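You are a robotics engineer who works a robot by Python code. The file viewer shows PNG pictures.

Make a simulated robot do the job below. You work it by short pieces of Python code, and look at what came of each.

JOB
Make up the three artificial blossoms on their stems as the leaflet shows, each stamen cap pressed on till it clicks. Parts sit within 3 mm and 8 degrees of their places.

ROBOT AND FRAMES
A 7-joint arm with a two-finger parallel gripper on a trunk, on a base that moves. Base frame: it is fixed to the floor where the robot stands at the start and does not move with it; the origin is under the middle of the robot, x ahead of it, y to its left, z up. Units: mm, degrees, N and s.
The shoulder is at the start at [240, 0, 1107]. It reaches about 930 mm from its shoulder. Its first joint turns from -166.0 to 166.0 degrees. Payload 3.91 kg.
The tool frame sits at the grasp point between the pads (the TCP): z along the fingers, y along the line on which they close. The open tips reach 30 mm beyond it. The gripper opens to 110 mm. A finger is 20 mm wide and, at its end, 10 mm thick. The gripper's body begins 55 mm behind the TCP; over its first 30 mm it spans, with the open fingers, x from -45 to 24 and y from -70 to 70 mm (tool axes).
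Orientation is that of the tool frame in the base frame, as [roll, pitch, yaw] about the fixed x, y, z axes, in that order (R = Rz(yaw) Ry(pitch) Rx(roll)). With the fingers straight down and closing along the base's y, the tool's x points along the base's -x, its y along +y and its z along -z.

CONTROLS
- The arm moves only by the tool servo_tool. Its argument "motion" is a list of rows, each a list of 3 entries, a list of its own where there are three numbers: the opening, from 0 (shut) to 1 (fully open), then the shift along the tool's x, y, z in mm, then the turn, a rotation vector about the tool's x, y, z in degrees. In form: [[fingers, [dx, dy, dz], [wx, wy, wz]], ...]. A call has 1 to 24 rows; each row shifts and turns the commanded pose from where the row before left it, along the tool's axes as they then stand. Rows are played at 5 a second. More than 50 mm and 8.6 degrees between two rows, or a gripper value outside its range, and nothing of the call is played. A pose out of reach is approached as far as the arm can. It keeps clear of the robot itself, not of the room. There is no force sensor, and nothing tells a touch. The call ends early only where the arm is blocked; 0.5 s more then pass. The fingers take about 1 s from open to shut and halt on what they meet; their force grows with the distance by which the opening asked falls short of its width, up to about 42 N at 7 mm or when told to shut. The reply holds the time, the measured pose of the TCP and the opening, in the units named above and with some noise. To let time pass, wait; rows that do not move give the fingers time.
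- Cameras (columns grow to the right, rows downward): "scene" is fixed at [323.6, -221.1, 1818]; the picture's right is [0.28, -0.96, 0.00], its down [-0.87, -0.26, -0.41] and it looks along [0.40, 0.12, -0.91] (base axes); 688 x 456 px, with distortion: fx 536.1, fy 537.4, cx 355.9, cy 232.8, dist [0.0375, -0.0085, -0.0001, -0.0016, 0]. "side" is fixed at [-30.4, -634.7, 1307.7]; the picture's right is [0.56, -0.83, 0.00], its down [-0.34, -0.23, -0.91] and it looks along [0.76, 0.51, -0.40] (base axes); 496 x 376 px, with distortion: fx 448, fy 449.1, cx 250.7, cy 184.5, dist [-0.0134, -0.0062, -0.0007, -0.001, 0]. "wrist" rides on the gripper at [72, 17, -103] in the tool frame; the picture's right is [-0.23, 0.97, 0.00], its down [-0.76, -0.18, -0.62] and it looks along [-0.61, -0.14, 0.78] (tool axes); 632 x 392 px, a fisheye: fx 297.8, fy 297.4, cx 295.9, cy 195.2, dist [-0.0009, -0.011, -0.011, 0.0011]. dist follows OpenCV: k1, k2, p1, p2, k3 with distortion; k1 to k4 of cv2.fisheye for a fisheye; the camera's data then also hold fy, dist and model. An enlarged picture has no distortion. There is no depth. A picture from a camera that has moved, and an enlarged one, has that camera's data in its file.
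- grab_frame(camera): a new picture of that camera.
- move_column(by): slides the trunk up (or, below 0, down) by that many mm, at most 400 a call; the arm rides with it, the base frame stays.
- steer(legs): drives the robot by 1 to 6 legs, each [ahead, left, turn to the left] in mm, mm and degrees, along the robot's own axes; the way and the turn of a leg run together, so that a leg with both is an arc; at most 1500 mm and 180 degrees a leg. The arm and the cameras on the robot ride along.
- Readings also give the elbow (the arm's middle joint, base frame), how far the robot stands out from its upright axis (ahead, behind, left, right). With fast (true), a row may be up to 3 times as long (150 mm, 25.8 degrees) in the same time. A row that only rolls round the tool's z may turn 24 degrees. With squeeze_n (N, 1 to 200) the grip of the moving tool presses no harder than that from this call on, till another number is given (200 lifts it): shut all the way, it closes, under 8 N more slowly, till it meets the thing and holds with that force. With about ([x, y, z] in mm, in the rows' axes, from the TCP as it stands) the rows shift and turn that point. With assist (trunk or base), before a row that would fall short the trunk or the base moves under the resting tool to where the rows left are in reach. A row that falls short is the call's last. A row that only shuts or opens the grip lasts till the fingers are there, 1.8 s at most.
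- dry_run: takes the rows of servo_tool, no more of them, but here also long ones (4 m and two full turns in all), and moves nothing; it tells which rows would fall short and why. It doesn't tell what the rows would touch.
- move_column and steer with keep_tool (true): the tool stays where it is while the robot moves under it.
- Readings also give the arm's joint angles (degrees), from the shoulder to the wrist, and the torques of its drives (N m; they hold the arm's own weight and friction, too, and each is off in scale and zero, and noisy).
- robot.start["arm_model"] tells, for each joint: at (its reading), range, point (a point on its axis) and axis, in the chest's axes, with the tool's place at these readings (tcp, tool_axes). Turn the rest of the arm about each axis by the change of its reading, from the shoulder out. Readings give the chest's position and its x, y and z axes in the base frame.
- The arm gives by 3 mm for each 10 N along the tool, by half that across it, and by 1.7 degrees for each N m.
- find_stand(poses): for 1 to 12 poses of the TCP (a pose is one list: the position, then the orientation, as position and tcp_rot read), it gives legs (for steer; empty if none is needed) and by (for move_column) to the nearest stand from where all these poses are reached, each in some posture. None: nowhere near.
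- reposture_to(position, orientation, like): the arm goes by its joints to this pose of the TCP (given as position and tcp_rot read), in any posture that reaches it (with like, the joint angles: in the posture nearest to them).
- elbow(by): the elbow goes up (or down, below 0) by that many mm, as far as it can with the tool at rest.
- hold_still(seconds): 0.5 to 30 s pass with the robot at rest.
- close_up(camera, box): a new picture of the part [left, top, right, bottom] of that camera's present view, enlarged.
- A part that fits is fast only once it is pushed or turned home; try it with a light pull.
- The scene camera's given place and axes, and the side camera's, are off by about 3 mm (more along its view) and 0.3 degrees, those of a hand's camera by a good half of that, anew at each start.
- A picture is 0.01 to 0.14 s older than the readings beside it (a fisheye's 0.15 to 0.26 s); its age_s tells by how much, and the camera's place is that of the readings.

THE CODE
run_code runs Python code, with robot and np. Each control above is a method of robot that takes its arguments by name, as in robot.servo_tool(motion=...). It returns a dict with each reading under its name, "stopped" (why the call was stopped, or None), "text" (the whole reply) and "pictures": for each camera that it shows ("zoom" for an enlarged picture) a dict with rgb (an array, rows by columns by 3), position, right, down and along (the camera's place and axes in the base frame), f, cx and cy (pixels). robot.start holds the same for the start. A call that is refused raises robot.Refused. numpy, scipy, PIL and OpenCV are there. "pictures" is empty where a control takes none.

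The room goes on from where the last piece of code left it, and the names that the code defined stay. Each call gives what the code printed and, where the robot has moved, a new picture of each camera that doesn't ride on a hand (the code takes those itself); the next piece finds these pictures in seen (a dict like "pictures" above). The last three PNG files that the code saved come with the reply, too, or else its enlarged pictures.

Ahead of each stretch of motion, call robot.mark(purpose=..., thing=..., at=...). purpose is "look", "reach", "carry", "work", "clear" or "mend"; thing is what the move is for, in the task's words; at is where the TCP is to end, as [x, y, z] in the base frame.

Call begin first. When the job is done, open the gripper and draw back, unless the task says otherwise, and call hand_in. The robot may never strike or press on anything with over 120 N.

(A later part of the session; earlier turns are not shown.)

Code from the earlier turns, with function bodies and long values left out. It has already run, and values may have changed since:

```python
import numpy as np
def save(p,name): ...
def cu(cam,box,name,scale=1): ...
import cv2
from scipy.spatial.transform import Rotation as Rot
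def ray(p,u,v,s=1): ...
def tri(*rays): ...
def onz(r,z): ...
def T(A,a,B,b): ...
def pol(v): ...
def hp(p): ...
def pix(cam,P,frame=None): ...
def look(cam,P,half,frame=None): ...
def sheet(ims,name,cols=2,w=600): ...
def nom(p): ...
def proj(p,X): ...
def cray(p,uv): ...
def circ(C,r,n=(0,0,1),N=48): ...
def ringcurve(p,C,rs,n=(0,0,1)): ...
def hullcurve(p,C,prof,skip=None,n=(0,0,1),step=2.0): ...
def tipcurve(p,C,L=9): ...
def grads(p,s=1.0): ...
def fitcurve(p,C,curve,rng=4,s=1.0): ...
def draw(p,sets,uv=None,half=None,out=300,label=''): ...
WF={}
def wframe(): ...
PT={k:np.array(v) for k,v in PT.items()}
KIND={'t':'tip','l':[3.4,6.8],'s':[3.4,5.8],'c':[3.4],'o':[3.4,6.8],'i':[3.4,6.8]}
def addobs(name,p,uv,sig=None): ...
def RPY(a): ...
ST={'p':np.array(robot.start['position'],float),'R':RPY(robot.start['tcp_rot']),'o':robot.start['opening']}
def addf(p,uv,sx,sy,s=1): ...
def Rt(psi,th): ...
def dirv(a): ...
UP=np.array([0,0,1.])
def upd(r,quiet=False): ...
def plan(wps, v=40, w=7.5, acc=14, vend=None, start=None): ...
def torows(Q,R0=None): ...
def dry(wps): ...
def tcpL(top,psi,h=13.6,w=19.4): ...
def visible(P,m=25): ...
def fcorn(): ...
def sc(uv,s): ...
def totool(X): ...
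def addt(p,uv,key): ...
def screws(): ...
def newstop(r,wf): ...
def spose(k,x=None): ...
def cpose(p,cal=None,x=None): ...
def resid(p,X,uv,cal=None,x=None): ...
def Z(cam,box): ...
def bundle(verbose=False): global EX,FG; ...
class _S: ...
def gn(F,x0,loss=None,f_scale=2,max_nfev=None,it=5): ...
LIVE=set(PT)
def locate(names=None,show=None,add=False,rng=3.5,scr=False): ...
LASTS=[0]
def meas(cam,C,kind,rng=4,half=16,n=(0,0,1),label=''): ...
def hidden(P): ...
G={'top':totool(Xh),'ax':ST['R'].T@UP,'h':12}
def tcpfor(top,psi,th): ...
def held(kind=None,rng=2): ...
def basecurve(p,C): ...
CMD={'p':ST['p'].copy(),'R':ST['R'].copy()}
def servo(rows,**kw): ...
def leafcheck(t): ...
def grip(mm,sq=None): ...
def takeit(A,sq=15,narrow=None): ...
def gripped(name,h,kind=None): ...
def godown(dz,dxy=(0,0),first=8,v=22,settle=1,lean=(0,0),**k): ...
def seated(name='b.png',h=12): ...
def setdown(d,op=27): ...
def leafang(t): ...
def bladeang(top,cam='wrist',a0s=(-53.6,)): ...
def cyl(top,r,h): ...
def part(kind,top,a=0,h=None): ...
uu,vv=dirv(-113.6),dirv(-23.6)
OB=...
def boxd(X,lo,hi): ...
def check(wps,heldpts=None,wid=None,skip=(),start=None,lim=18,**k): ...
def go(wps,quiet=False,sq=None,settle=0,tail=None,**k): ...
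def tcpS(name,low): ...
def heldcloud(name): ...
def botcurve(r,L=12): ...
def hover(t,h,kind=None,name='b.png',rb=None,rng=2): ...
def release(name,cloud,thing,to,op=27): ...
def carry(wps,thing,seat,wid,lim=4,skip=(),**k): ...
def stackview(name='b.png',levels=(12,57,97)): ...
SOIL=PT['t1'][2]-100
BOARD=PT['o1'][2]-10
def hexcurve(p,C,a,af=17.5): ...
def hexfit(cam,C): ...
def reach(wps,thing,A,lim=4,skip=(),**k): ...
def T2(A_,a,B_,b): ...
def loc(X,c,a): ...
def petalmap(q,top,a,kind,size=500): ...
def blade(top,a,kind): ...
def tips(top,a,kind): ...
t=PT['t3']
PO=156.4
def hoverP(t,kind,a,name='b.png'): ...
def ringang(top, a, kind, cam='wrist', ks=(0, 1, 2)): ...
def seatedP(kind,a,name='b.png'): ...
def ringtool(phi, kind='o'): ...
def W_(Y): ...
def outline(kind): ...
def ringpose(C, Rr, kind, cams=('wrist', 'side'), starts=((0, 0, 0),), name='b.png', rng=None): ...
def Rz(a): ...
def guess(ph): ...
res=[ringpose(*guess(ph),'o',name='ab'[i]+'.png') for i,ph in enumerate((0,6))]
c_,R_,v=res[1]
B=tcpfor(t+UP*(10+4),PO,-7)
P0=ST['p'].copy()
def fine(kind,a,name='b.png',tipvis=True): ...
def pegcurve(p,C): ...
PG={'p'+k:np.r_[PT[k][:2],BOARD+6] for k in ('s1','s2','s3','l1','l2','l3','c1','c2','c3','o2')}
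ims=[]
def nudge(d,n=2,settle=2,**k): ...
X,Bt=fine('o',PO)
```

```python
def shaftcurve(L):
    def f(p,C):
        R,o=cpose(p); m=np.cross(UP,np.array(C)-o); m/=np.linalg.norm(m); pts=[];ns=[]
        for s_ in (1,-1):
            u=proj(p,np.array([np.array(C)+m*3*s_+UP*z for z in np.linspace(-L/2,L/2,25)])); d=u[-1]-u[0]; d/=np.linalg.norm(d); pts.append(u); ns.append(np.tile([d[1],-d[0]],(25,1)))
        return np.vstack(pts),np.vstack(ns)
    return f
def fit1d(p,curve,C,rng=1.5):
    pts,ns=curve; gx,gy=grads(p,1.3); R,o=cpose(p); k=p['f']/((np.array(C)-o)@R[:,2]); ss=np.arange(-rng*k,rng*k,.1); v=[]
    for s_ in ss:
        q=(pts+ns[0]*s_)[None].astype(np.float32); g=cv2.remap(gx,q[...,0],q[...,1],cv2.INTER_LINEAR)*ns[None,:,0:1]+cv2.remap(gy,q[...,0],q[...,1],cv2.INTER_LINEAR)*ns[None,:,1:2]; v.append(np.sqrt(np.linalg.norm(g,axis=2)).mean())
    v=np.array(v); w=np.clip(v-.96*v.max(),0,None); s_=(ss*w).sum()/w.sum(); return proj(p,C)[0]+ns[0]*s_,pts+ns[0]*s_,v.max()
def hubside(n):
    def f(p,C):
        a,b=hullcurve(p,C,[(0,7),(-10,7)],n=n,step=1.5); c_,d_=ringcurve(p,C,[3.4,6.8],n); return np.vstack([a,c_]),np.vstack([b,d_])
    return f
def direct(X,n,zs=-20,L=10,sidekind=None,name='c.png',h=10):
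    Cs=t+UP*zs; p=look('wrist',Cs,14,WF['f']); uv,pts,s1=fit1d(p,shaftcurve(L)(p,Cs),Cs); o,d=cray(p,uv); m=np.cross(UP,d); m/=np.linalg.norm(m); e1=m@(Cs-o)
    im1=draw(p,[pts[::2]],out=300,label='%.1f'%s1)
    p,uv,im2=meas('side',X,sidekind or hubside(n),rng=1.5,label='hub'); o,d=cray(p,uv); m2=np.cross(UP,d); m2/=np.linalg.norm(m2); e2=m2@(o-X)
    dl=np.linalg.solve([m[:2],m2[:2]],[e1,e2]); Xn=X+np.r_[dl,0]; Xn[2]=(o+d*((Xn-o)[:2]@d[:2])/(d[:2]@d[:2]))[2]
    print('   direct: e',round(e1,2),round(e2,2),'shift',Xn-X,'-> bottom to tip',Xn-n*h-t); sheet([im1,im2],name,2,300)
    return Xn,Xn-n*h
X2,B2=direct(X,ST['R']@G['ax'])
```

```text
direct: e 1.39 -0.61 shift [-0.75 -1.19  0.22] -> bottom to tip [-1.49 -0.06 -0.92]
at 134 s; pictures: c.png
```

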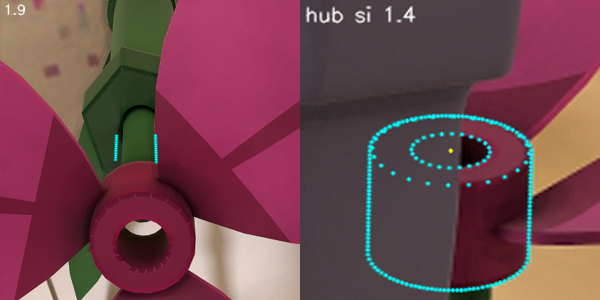

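```python
def direct(X,n,zs=-20,L=10,sidekind=None,name='c.png',h=10,edge=None,rng=1.0):
    Cs=t+UP*zs; p=look('wrist',Cs,10,WF['f']); cur=shaftcurve(L)(p,Cs)
    if edge is not None:
        k=int((cur[0][0,0]>cur[0][25,0])==(edge=='left')); cur=(cur[0][25*k:25*k+25],cur[1][25*k:25*k+25])
    uv,pts,s1=fit1d(p,cur,Cs,rng); o,d=cray(p,uv); m=np.cross(UP,d); m/=np.linalg.norm(m); e1=m@(Cs-o)
    im1=draw(p,[pts[::3]],out=500,label='%.1f'%s1)
    p,uv,im2=meas('side',X,sidekind or hubside(n),rng=1.5,label='hub'); o,d=cray(p,uv); m2=np.cross(UP,d); m2/=np.linalg.norm(m2); e2=m2@(o-X)
    dl=np.linalg.solve([m[:2],m2[:2]],[e1,e2]); Xn=X+np.r_[dl,0]; Xn[2]=(o+d*((Xn-o)[:2]@d[:2])/(d[:2]@d[:2]))[2]
    print('   direct: e',round(e1,2),round(e2,2),'shift',Xn-X,'-> bottom to tip',Xn-n*h-t); sheet([im1,im2],name,2,500)
    return Xn,Xn-n*h
X2,B2=direct(X,ST['R']@G['ax'],edge='left')
```

```text
direct: e 0.48 -0.6 shift [ 0.07 -0.67 -0.24] -> bottom to tip [-0.67  0.46 -1.38]
at 134 s; pictures: c.png
```

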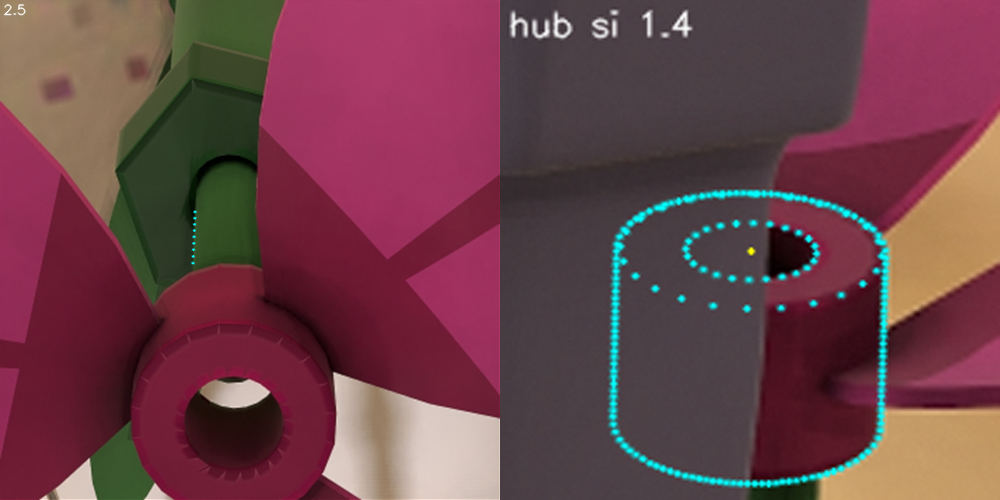

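```python
nudge(np.r_[(t-B2)[:2]*1.1,-0.3],n=1); X,Bt=fine('o',PO); X2,B2=direct(X,ST['R']@G['ax'],edge='left')
```

```text
t 134.2 p [558.0, -237.6, 992.9] rot [179.8, 7.1, -23.4] open 37.6 stopped None 
   q [-25.1, 105.2, 84.9, 118.1, 67.5, 89.5, -69.7] tq [0.64, 14.87, -8.11, -2.79, -0.29, 0.19, -0.08]
   located [ 558.32 -237.4   993.21] x [-0.13 -0.08  0.26 -0.01 -0.05 -0.13] rot [-0.11  0.15  0.1 ] {'t1': 0.02, 't2': 0.02}
   score 4.6 in tool [29.9   0.47 22.08] was [30.13  0.55 21.45] fit diff [-0.16 -0.05  0.  ] ring rot [-0.74 -0.48 -0.9 ] 
   bottom to tip [-0.12  0.4  -2.02] top to stem [-0.09  0.25  7.98]
   direct: e -0.19 -0.01 shift [ 0.18  0.1  -0.26] -> bottom to tip [ 0.07  0.5  -2.28]
at 134 s; pictures: scene, side, b.png, c.png
```

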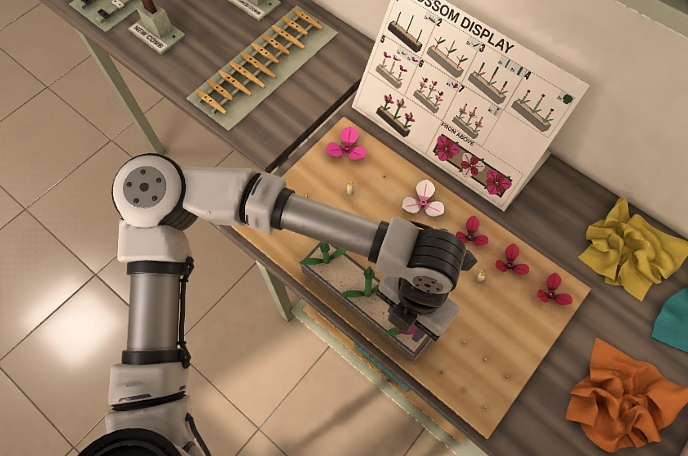

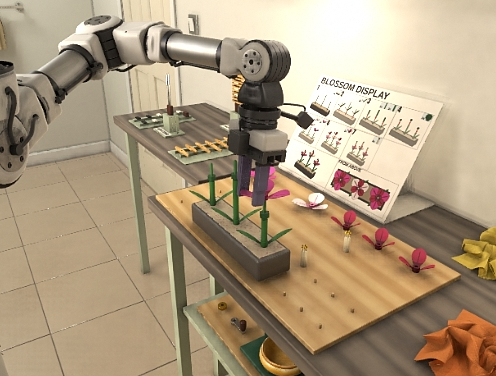

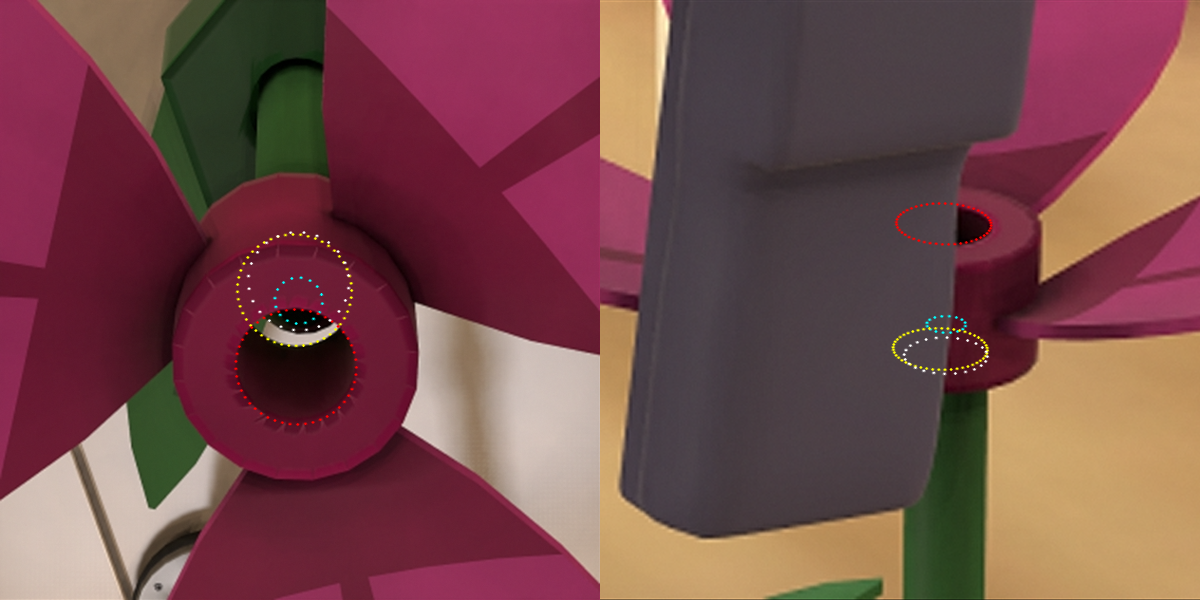

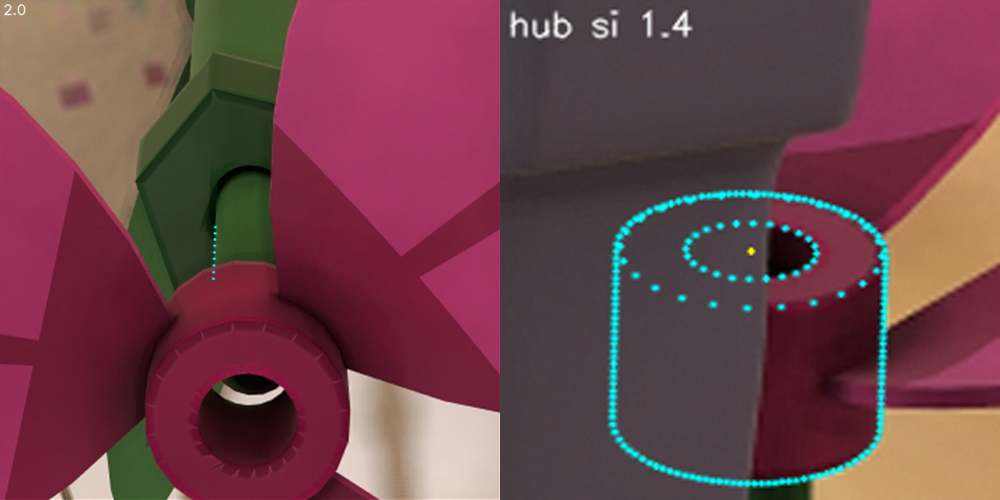

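```python
o=ST['oc']/110; Rk=CMD['R'].T
r=servo([[o,(Rk@[0.1,-0.55,0]).tolist(),[0,0,0]]]+[[o,(Rk@[0,0,-2.]).tolist(),[0,0,0]]]*3+[[o,[0,0,0],[0,0,0]]]*2); upd(r)
X,Bt=fine('o',PO)
```

```text
t 135.5 p [558.6, -238.3, 988.2] rot [-180.0, 7.0, -23.2] open 37.6 stopped None 
   q [-24.7, 105.0, 85.5, 118.2, 68.1, 89.2, -70.2] tq [1.48, 14.67, -8.38, -1.92, -0.62, -0.56, 0.03]
   located [ 557.95 -237.91  987.8 ] x [-0.67 -0.33 -0.13 -0.01 -0.03 -0.07] rot [ 0.02 -0.04  0.28] {'t1': 0.01, 't2': 0.02}
   score 4.6 in tool [30.01  0.48 21.79] was [29.9   0.47 22.08] fit diff [-0.21  0.04  0.  ] ring rot [-1.   -0.38 -0.73] 
   bottom to tip [-0.21 -0.   -7.1 ] top to stem [-0.22 -0.19  2.89]
at 136 s; pictures: scene, side, b.png
```

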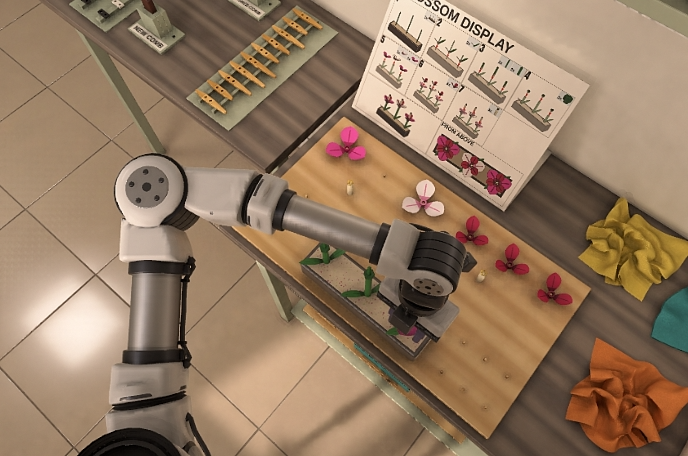

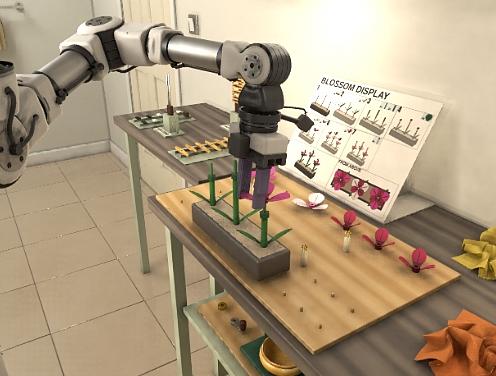

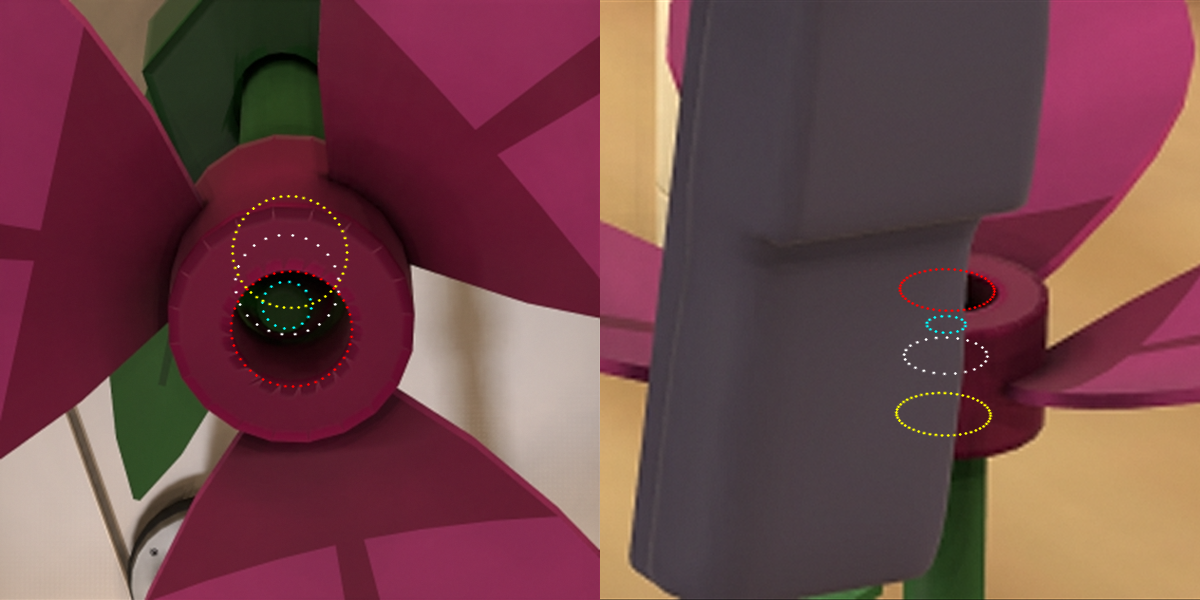

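```python
nudge([0,0.1,-10],n=4,settle=1); X,Bt=fine('o',PO)
pitch=np.degrees(np.arccos((ST['R']@G['ax'])[2])); print(pitch)
if pitch<2.5:
    nudge([0,0,-(X[2]-(SOIL+81+0.5))],n=4,settle=1); X,Bt=fine('o',PO); print(X[2]-SOIL)
```

```text
t 136.6 p [559.0, -237.8, 977.6] rot [179.8, 6.9, -23.3] open 37.6 stopped None 
   q [-24.8, 104.3, 86.6, 118.6, 69.2, 88.3, -70.1] tq [0.64, 14.18, -8.4, -2.47, -0.24, -0.17, 0.04]
   located [ 558.04 -236.86  978.91] x [-0.77  0.3   0.67  0.03 -0.04  0.06] rot [-0.12  0.01  0.3 ] {'t2': 0.02}
   score 4.3 in tool [29.97  0.46 21.86] was [30.01  0.48 21.79] fit diff [-0.22  0.19  0.  ] ring rot [-1.7  -0.19 -0.88] 
   bottom to tip [ -0.09   1.13 -16.05] top to stem [-0.18  0.84 -6.05]
1.7117581649389555
t 137.9 p [557.1, -237.9, 966.6] rot [179.8, 6.8, -23.2] open 37.6 stopped None 
   q [-24.6, 103.6, 88.0, 118.9, 70.5, 87.3, -70.3] tq [-0.05, 14.58, -7.44, -1.8, -0.1, -0.14, -0.03]
   located [ 558.36 -237.91  966.62] x [ 0.51 -0.13 -0.33 -0.02  0.03 -0.04] rot [-0.24 -0.01  0.3 ] {'t2': 0.01}
   score 4.3 in tool [29.99  0.48 21.91] was [29.97  0.46 21.86] fit diff [-0.16 -0.02  0.  ] ring rot [-1.01 -0.33 -0.7 ] 
   bottom to tip [  0.16  -0.1  -28.36] top to stem [  0.14  -0.28 -18.36]
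81.64890277794063
at 138 s; pictures: scene, side, b.png
```

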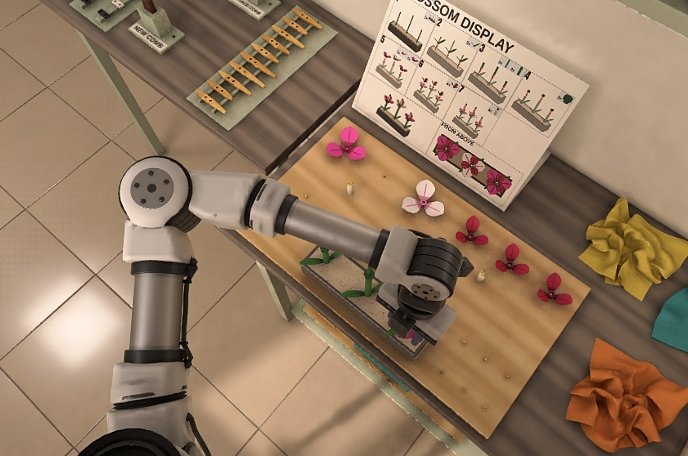

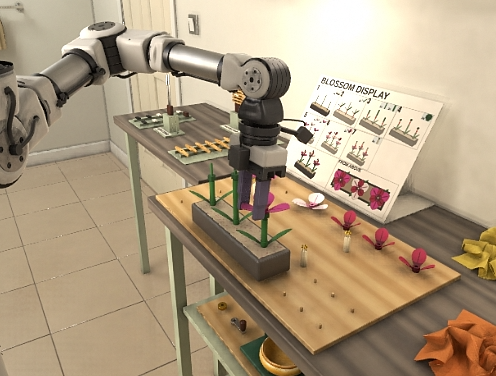

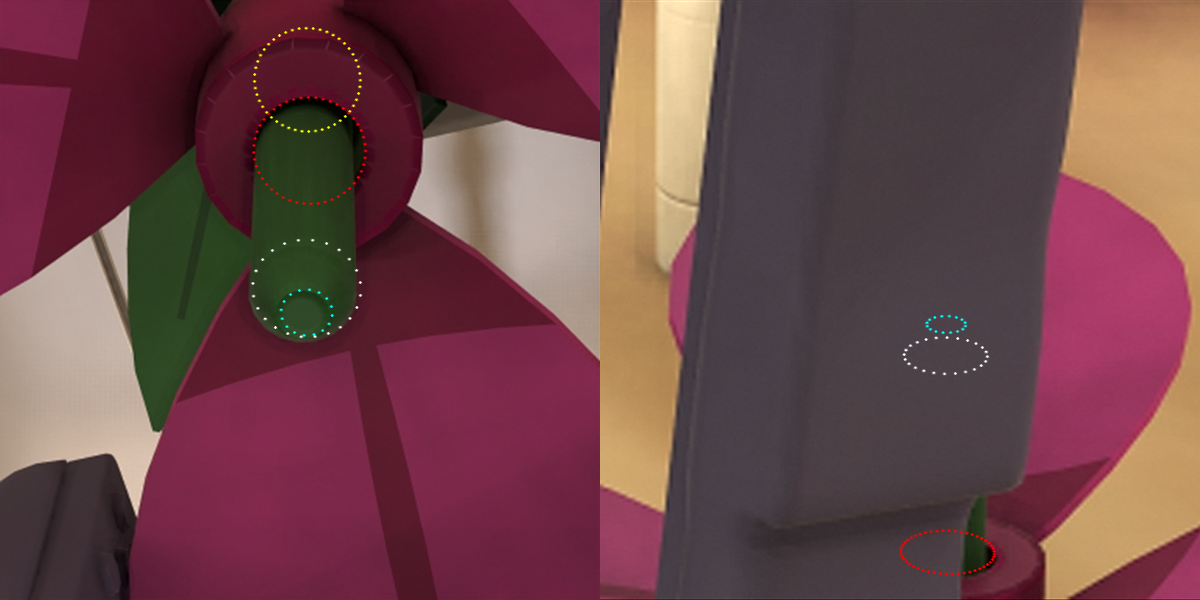

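```python
P0=ST['p'].copy(); PD=36.4; A=PT['o1']+dirv(126.4)*12.4+UP*26; W1=P0+UP*45
OB['o2']=part('o',np.r_[t[:2],SOIL+81],PO)
wps=[(W1,PO,-5,52,15),(W1+UP*45+[70,20,0],135,0,60,40),(A+UP*130+[-50,-40,0],45,0,90,70),(A+UP*45,PD,0,90,20),(A+UP*17,PD,0,90)]
check(wps,start=(P0,PO,-7,52)); dry(wps+[(A,PD,0,90),(PT['t1']+UP*70,66.4,0,90),(PT['t1'],66.4,0,90)]); print(len(plan(wps)))
```

```text
near: {('o1', 'fin'): (8.3, 1.0), ('o2', 'fin'): (6.3, 0.0)}
every row is in reach
23
at 138 s; pictures: scene, side
```

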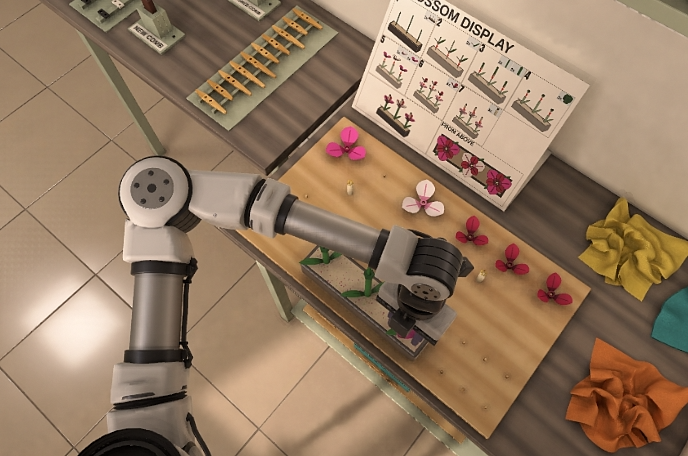

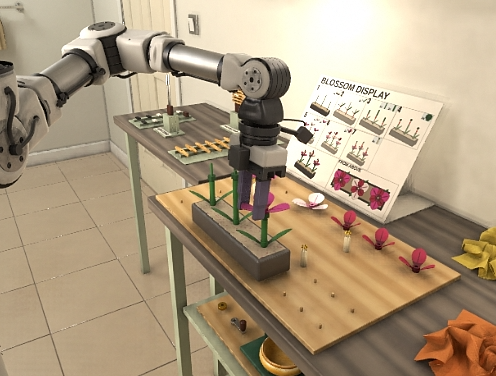

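```python
release('o2',OB['o2'],'pink outer petals',W1,52)
reach(wps,'pink outer petals',A)
def checkring(i,kind,name='b.png',cams=('scene','side')):
    a=156.4 if kind=='o' else 96.4; t_=PT['t'+i]; top=np.r_[t_[:2],t_[2]-(19 if kind=='o' else 9)]
    c_,R_,v=ringpose(top,Rz(a),kind,cams=cams,name=name); print('  ',kind+i,'off',c_-top,'rot',np.degrees(Rot.from_matrix(Rz(a).T@R_).as_rotvec()),'score %.1f'%v)
checkring('3','o')
q=look('wrist',PT['o1']+dirv(126.4)*10,60,WF['f']); sheet([draw(q,[proj(q,np.vstack(outline('o'))@Rz(126.4).T+PT['o1']),proj(q,fcorn()-UP*(ST['p'][2]-A[2]-7))],out=632)],'c.png',1,632)
```

```text
t 138.7 p [558.7, -236.5, 965.2] rot [179.8, 6.8, -23.2] open 51.8 stopped None 
   q [-24.7, 103.6, 88.1, 119.1, 70.6, 87.2, -70.3] tq [0.59, 14.33, -8.2, -2.41, -0.31, 0.12, 0.01]
   near: {('o1', 'fin'): (8.3, 1.0), ('o2', 'fin'): (6.3, 0.0)}
t 143.9 p [940.0, -9.5, 860.9] rot [-180.0, 0.0, -143.5] open 89.7 stopped None 
   q [-19.3, 86.5, 90.1, 40.1, 92.1, 87.4, 122.5] tq [-0.27, 25.19, -5.72, 0.02, -0.05, -0.02, -0.06]
t 144.3 p [940.0, -9.5, 861.1] rot [180.0, 0.0, -143.3] open 89.7 stopped None 
   q [-19.3, 86.5, 90.1, 40.2, 92.1, 87.4, 122.5] tq [0.3, 25.24, -5.73, -0.05, -0.12, 0.05, -0.03]
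   rows 26 aim [939.47  -9.05 862.89] read err [ 0.53 -0.45 -1.79]
   located [939.   -10.24 861.23] x [-0.23 -0.66 -0.2  -0.02  0.01 -0.  ] rot [-0.03  0.04  0.25] {'o1': 0.01}
   aim err [-0.48 -1.19 -1.66] true-cmd [1.03 0.28 1.24]
   o3 off [-0.19 -0.14  0.45] rot [-0.52  0.27 -0.59] score 5.0
at 144 s; pictures: scene, side, a.png, b.png, c.png
```

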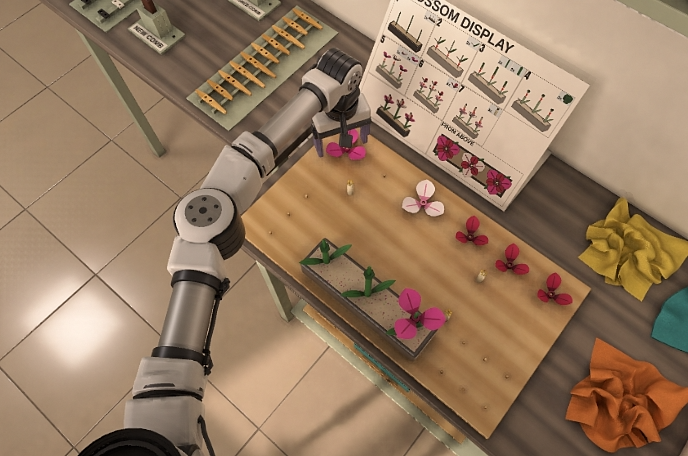

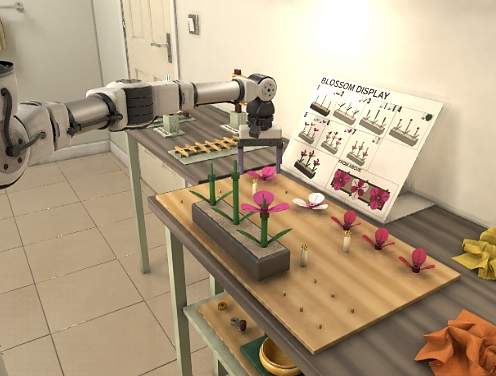

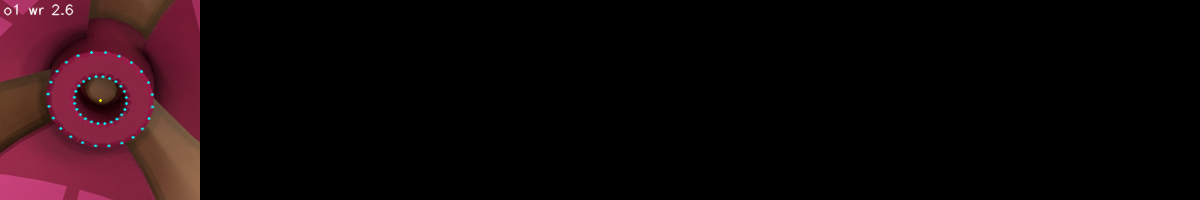

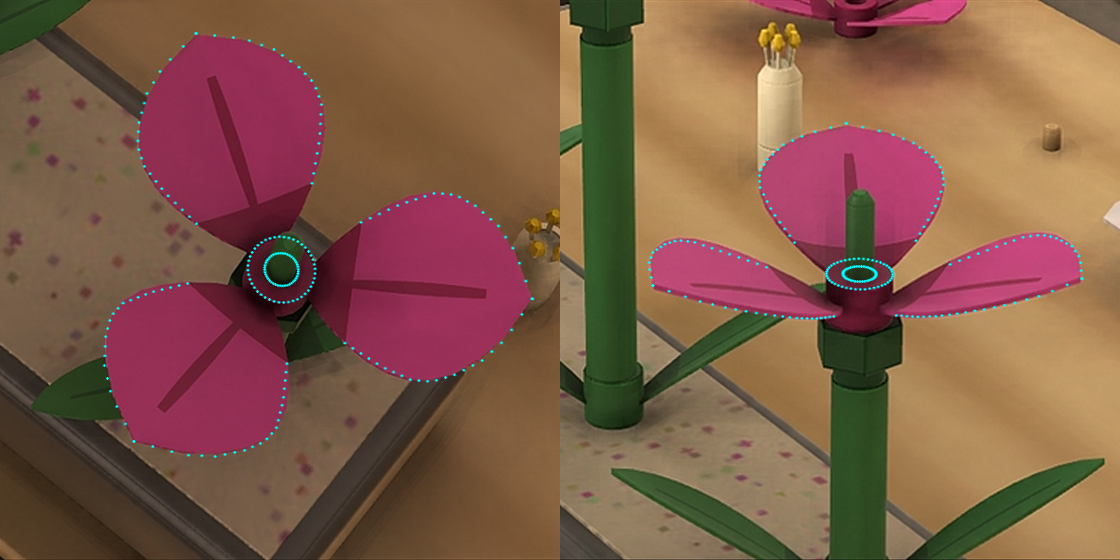

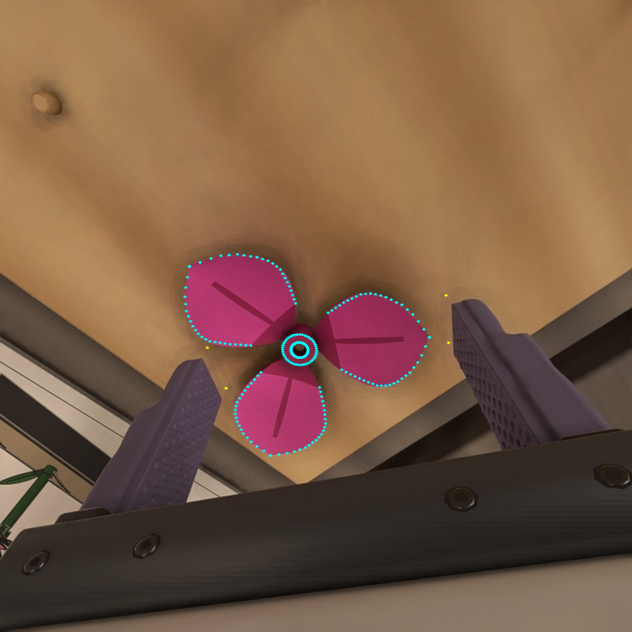

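```python
def takeP(A,sq,narrow):
    d=A-ST['p']; Rk=CMD['R'].T; o=ST['oc']/110
    r=servo([[o,(Rk@np.r_[d[:2],d[2]*.25]).tolist(),[0,0,0]],[o,(Rk@np.r_[0,0,d[2]*.45]).tolist(),[0,0,0]],[o,(Rk@np.r_[0,0,d[2]*.3]).tolist(),[0,0,0]],[narrow/110,[0,0,0],[0,0,0]],[0,[0,0,0],[0,0,0]]],squeeze_n=sq); upd(r); ST['oc']=0; ST['aim']=A
def grippedP(name,a):
    LIVE.discard(name); locate(); print('   grasp err',ST['p']-ST['aim'])
    c_,R_,v=ringpose(PT[name],Rz(a),name[0]); print('   moved',c_-PT[name],'rot',np.degrees(Rot.from_matrix(Rz(a).T@R_).as_rotvec()),'in tool',totool(c_),'score %.1f'%v)
    G.update(top=totool(c_),R=ST['R'].T@R_,ax=ST['R'].T@R_[:,2],h=10)
takeP(A,12,84); grippedP('o1',126.4)
```

```text
t 151.0 p [940.0, -8.5, 846.1] rot [180.0, -0.1, -143.4] open 74.4 stopped None 
   q [-18.9, 85.3, 90.5, 39.0, 92.5, 86.1, 123.1] tq [0.33, 25.16, -5.59, -0.24, -0.09, 0.02, -0.03]
   located [939.49  -9.   845.55] x [0. 0. 0. 0. 0. 0.] rot [-0.08  0.04  0.18] {}
   grasp err [ 0.02  0.06 -0.33]
   moved [-0.14  0.63  0.22] rot [-0.79 -0.28  0.2 ] in tool [ -0.22 -11.82  25.45] score 5.3
at 152 s; pictures: scene, side, b.png
```

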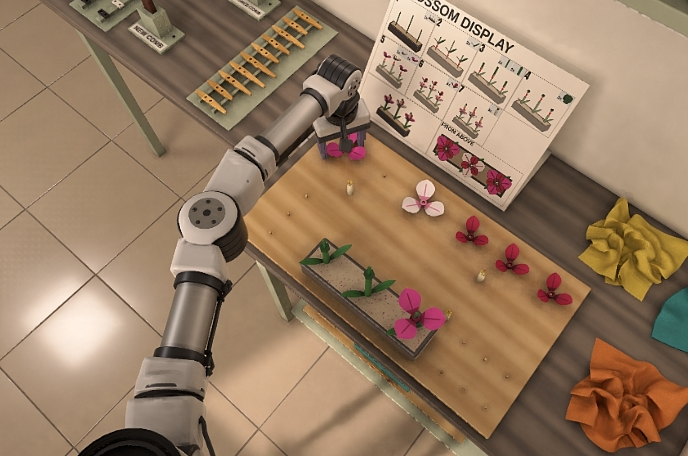

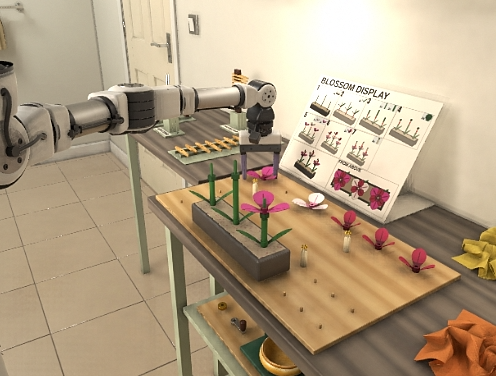

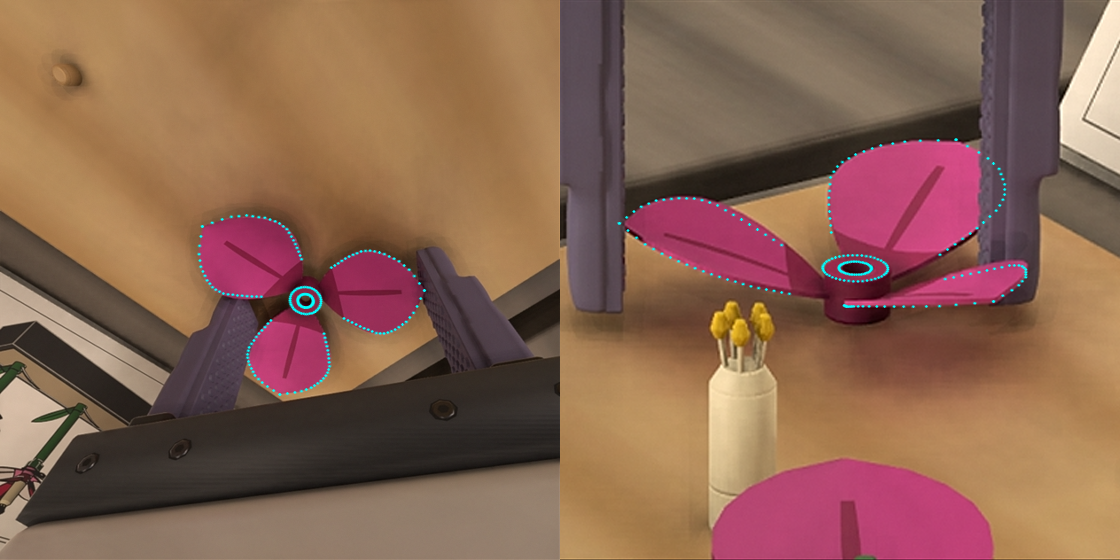

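```python
HP=heldcloud('o1'); OB.pop('o1'); PE=66.4
t=PT['t1']; B=tcpfor(t+UP*(10+6),PE,0); seat=tcpfor([t[0],t[1],SOIL+81],PE,0); P0=ST['p'].copy()
wps=[(P0+UP*15,PD,0,0,0),(np.r_[P0[:2]*.75+B[:2]*.25,B[2]+15],PD+8,0,0,110),(B+UP*20,PE,0,0,18),(B,PE,0,0)]
carry(wps,'pink outer petals',seat,74.4,sq=25)
def fine(kind,a,name='b.png',names=None):
    locate(names or [n for n in sorted(LIVE) if PT[n] is not t]); C=ST['p']+ST['R']@G['top']
    c_,R_,v=ringpose(C,ST['R']@G['R'],kind,name=None); n=R_[:,2]; rv=np.degrees(Rot.from_matrix(Rz(a).T@R_).as_rotvec())
    p,uv,im=meas('wrist',c_,[3.4,6.8],rng=1,n=n,label='hub'); X=onz(cray(p,uv),c_[2]); Bt=X-n*10
    print('   score %.1f'%v,'in tool',totool(X),'was',G['top'],'fit diff',X-c_,'ring rot',rv,'\n   bottom to tip',Bt-t,'top to stem',(X-t),'aim err',ST['p']-ST['aim'])
    G['top']=totool(X); G['R']=ST['R'].T@R_; G['ax']=G['R'][:,2]
    q3=look('wrist',t,16,WF['f']);q4=look('side',t+UP*3,16)
    sheet([draw(x,[proj(x,circ(t,1.4,N=16)),proj(x,circ(Bt,7,n)),proj(x,circ(X,3.4,n)),proj(x,np.vstack([circ(t-UP*z,3,N=24) for z in (2.5,16)]))],out=600) for x in (q3,q4)],name,2,600)
    return X,Bt
X,Bt=fine('o',PO)
```

```text
near: {('t1', 'held'): (6.7, 1.0)}
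t 156.2 p [654.2, -58.1, 1000.3] rot [179.8, 0.0, -113.8] open 73.8 stopped None 
   q [-52.4, 99.6, 80.5, 118.4, 76.8, 93.8, 46.5] tq [0.42, 15.57, -8.53, -2.3, -0.14, 0.06, 0.03]
   rows 16 aim [ 654.46  -57.59 1001.07] read err [-0.26 -0.51 -0.77]
   located [ 653.9   -58.42 1000.32] x [ 0.09  0.14  0.04  0.02 -0.02  0.03] rot [ 0.1   0.14 -0.14] {'o3': 0.0}
   score 5.2 in tool [  0.35 -11.46  24.24] was [ -0.22 -11.82  25.45] fit diff [-0.01 -0.14  0.  ] ring rot [-0.6   0.18 -0.04] 
   bottom to tip [-1.12 -1.1   6.42] top to stem [-1.19 -1.19 16.42] aim err [-0.56 -0.83 -0.75]
at 161 s; pictures: scene, side, b.png
```

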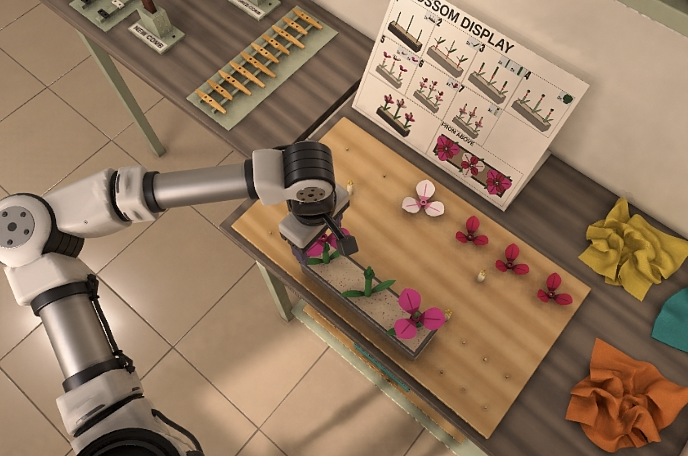

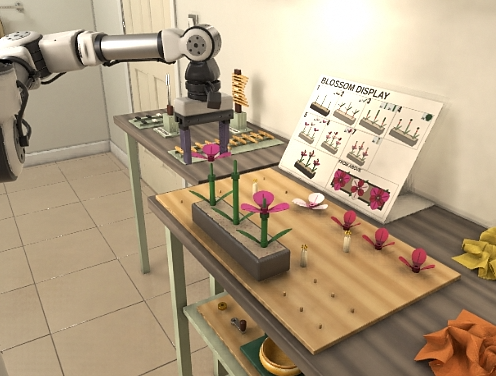

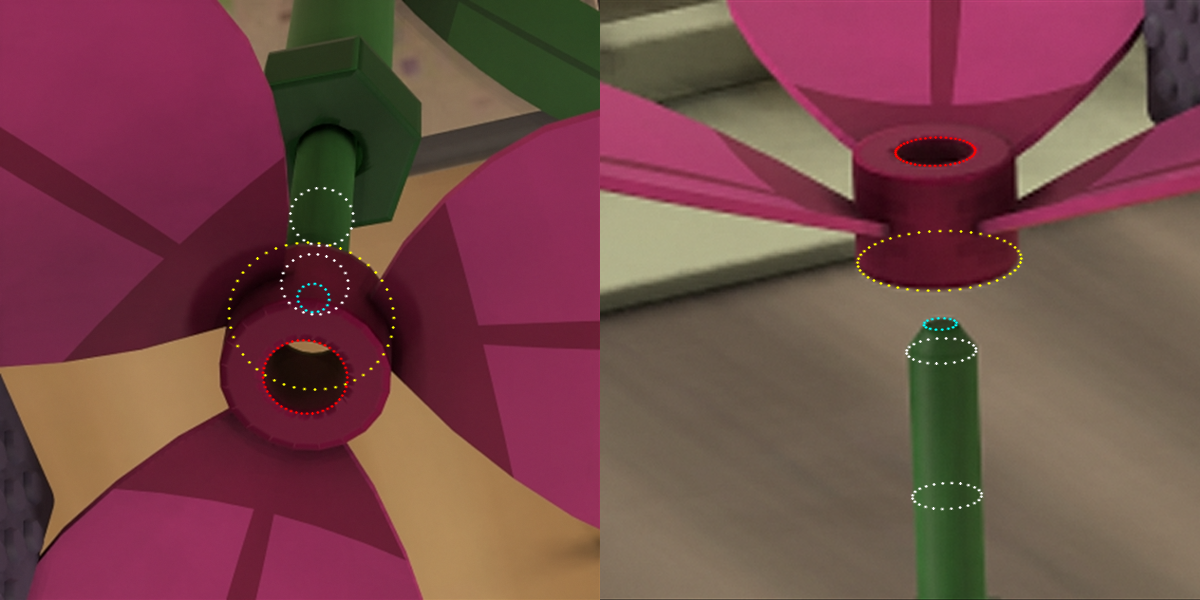

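```python
c_,R_,v=ringpose(X,ST['R']@G['R'],'o',cams=('scene','side'),name='b.png'); print(c_-t,v,np.degrees(Rot.from_matrix(Rz(PO).T@R_).as_rotvec()))
C=np.r_[t[:2],SOIL+71]; p,uv,im=meas('wrist',C,lambda p,C:hexcurve(p,C,6.4,17.3),rng=1.5); print('calyx seen at',onz(cray(p,uv),C[2])-C); sheet([im],'a.png',1,400)
checkring('3','o',name=None)
```

```text
[-1.07 -0.76 16.35] 4.169518691941155 [-0.83  0.04 -0.04]
calyx seen at [ 0.67 -0.19  0.  ]
   o3 off [-0.19 -0.14  0.45] rot [-0.52  0.23 -0.59] score 5.0
at 166 s; pictures: b.png, a.png
```

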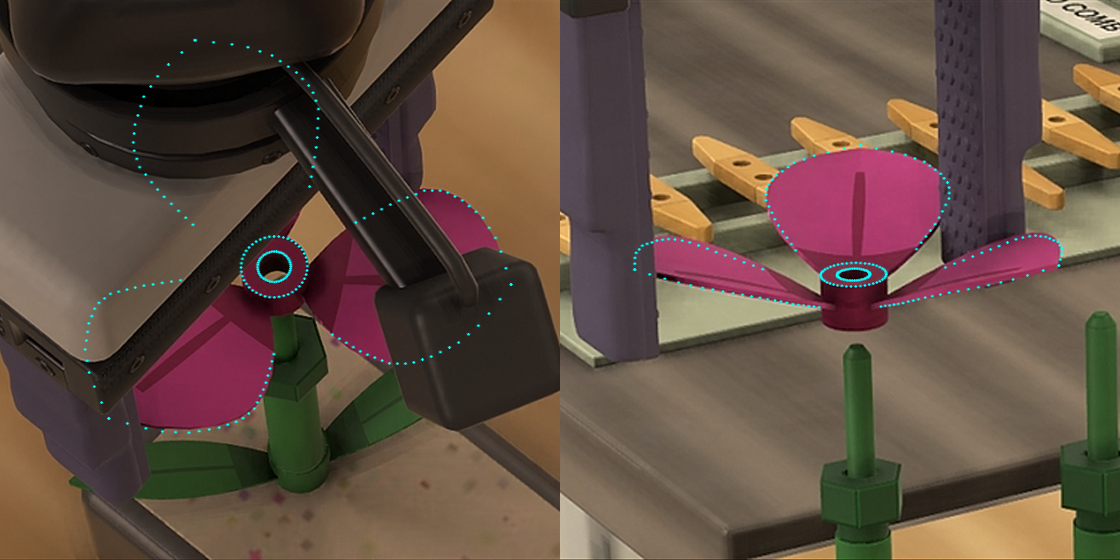

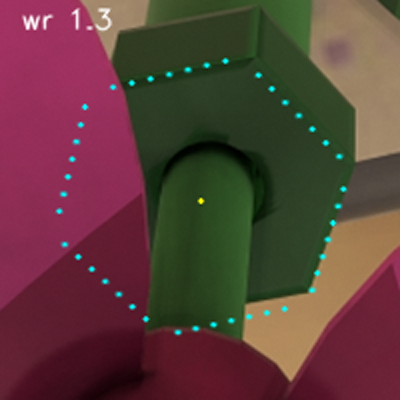

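```python
def thread(dxy,dz,step=3):
    o=ST['oc']/110; Rk=CMD['R'].T; n=int(np.ceil((dz-1.5)/step))
    rows=[[o,(Rk@np.r_[dxy,-1.5]).tolist(),[0,0,0]]]+[[o,(Rk@[0,0,-(dz-1.5)/n]).tolist(),[0,0,0]]]*n+[[o,[0,0,0],[0,0,0]]]
    ST['aim']=ST['p']+np.r_[dxy,-dz]; upd(servo(rows))
thread([1.15,1.0],12.5,2.5); X,Bt=fine('o',PO)
```

```text
t 169.6 p [654.5, -55.6, 988.1] rot [179.9, -0.1, -113.8] open 73.8 stopped None 
   q [-52.6, 98.7, 81.9, 118.7, 78.3, 92.9, 46.7] tq [-0.79, 14.86, -8.02, -1.97, 0.21, 0.37, 0.0]
   located [654.88 -56.63 988.17] x [-0.1  -0.14 -0.05 -0.01  0.02 -0.04] rot [-0.06  0.17 -0.25] {'o3': 0.0}
   score 5.3 in tool [ -0.07 -11.67  25.04] was [  0.35 -11.46  24.24] fit diff [-0.09  0.03  0.  ] ring rot [-0.68 -0.19 -0.13] 
   bottom to tip [ 0.15  0.94 -6.51] top to stem [0.13 0.82 3.49] aim err [-0.17  0.79  0.35]
at 174 s; pictures: scene, side, b.png
```

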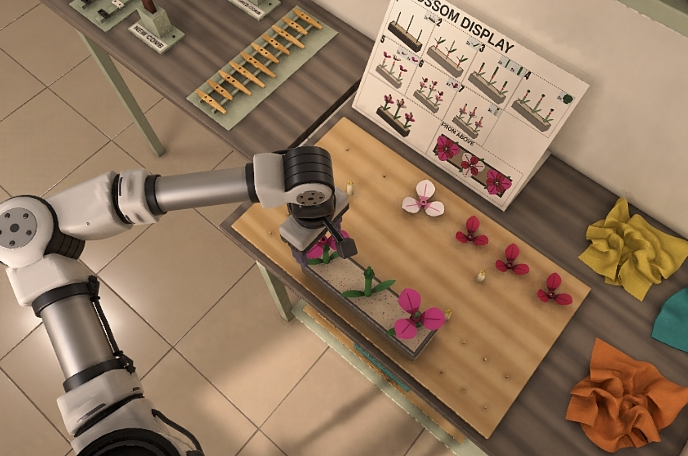

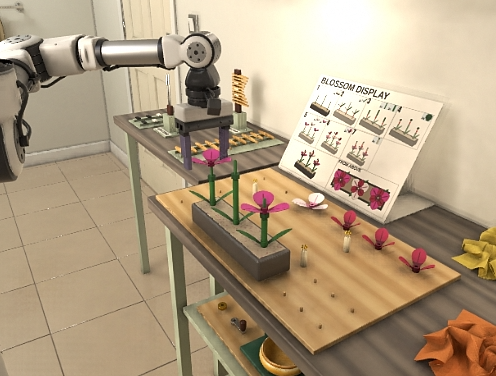

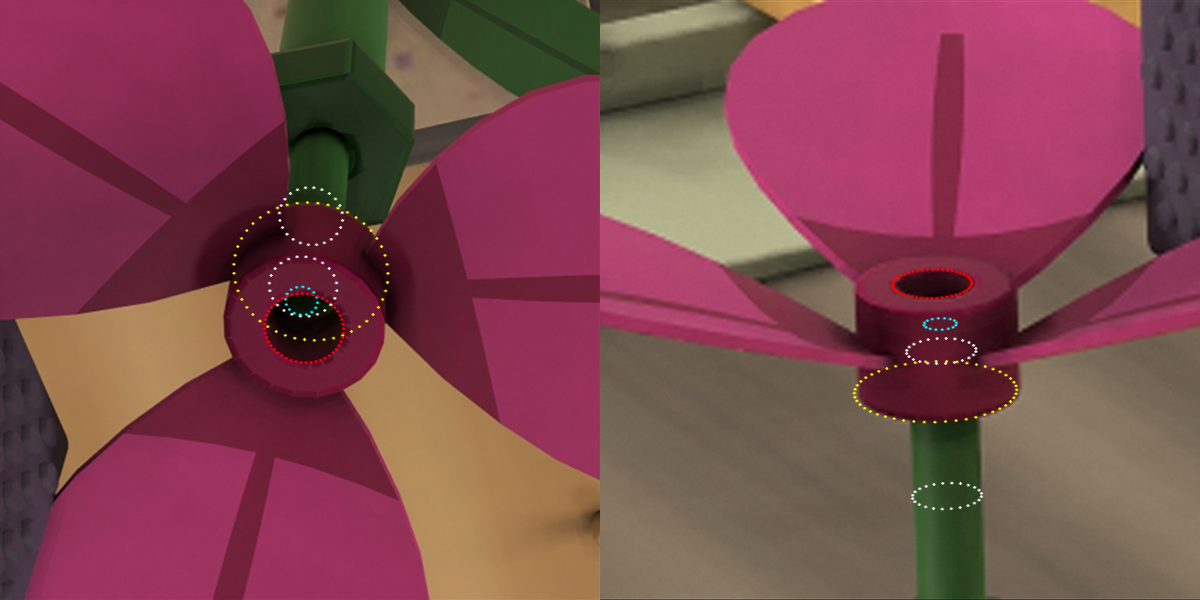

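```python
thread([0.1,-0.2],X[2]-(SOIL+81+0.4),5); X,Bt=fine('o',PO,names=['t1','t2','o3']); print(X[2]-SOIL)
```

```text
t 177.5 p [654.7, -58.1, 965.4] rot [179.9, -0.1, -113.8] open 73.8 stopped None 
   q [-52.5, 97.3, 84.5, 119.4, 80.7, 91.3, 46.4] tq [-0.41, 15.01, -8.22, -1.93, 0.1, 0.25, -0.03]
   located [655.13 -57.09 965.93] x [ 0.11  0.53  0.32 -0.   -0.   -0.  ] rot [ 0.05  0.18 -0.14] {'t1': 0.01, 'o3': 0.0}
   score 4.8 in tool [  0.27 -11.56  24.41] was [ -0.07 -11.67  25.04] fit diff [-0.09 -0.11  0.  ] ring rot [-0.52 -0.08 -0.03] 
   bottom to tip [  0.17   0.25 -28.14] top to stem [  0.15   0.16 -18.14] aim err [ 0.15 -0.26 -0.16]
81.85891072934419
at 183 s; pictures: scene, side, b.png
```

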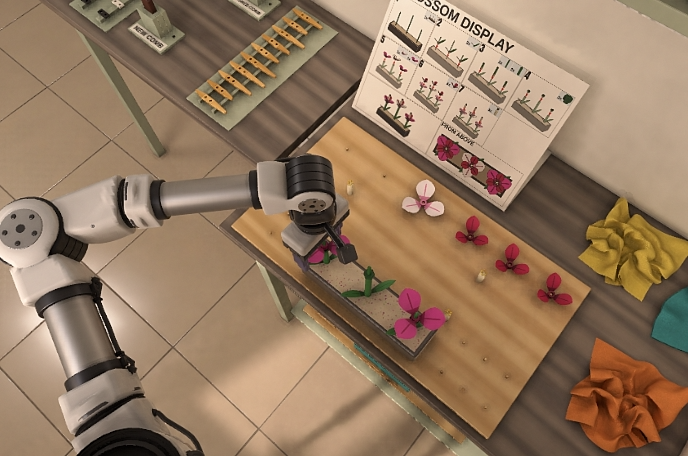

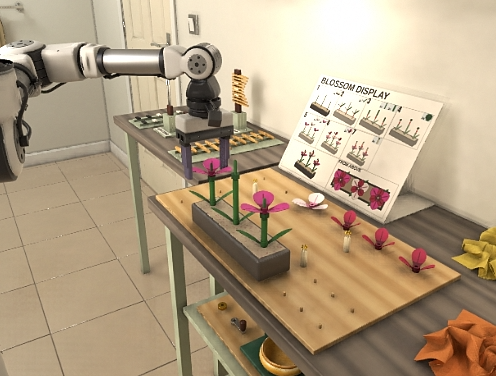

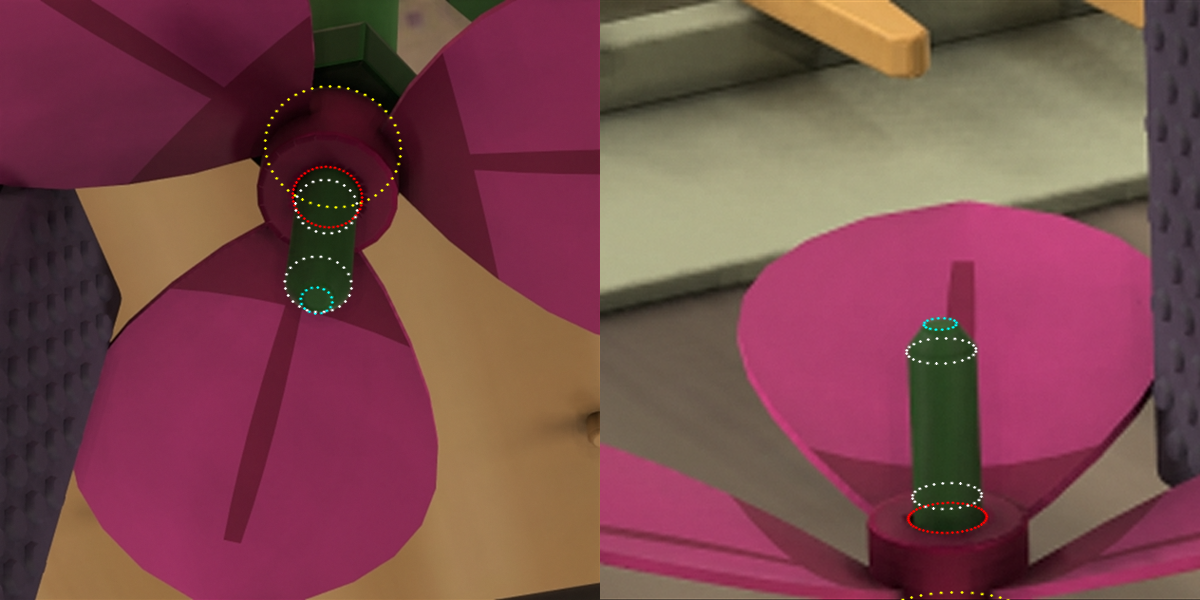

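```python
P0=ST['p'].copy(); A=PT['o3']+dirv(126.4)*12.1+UP*26; W1=P0+UP*50
release('o1',part('o',np.r_[t[:2],SOIL+81],PO),'pink outer petals',W1,90)
reach([(W1,PE,0,90,18),(W1+[75,-30,0],58,0,90,40),(A+UP*100+[-15,10,0],PD+2,0,90,50),(A+UP*17,PD,0,90)],'white outer petals',A,lim=3)
checkring('1','o',name='b.png'); print([leafang(PT['t'+i]) for i in '2'])
```

```text
t 184.4 p [656.7, -56.6, 966.5] rot [179.9, 0.0, -113.8] open 89.3 stopped None 
   q [-52.5, 97.3, 84.5, 119.2, 80.7, 91.4, 46.5] tq [0.25, 15.53, -8.48, -1.43, -0.07, -0.01, -0.06]
   near: {('o3', 'fin'): (8.1, 1.0), ('o1', 'fin'): (4.9, 0.0)}
t 187.7 p [853.8, -200.1, 862.3] rot [179.8, -0.3, -143.5] open 89.3 stopped None 
   q [-13.8, 88.3, 94.1, 63.7, 89.4, 85.6, 93.7] tq [0.07, 22.63, -7.81, -0.26, -0.08, -0.01, -0.07]
   rows 16 aim [ 854.76 -201.52  862.88] read err [-0.96  1.42 -0.58]
   located [ 855.3  -200.64  863.02] x [ 0.98 -0.72  0.26 -0.02 -0.02  0.  ] rot [-0.06  0.29  0.07] {'o3': 0.01}
   aim err [0.54 0.88 0.14] true-cmd [1.01 0.92 0.49]
   o1 off [0.36 0.23 0.56] rot [-0.47  0.21  0.52] score 5.0
[[-6.5, -3.4]]
at 188 s; pictures: scene, side, a.png, b.png
```

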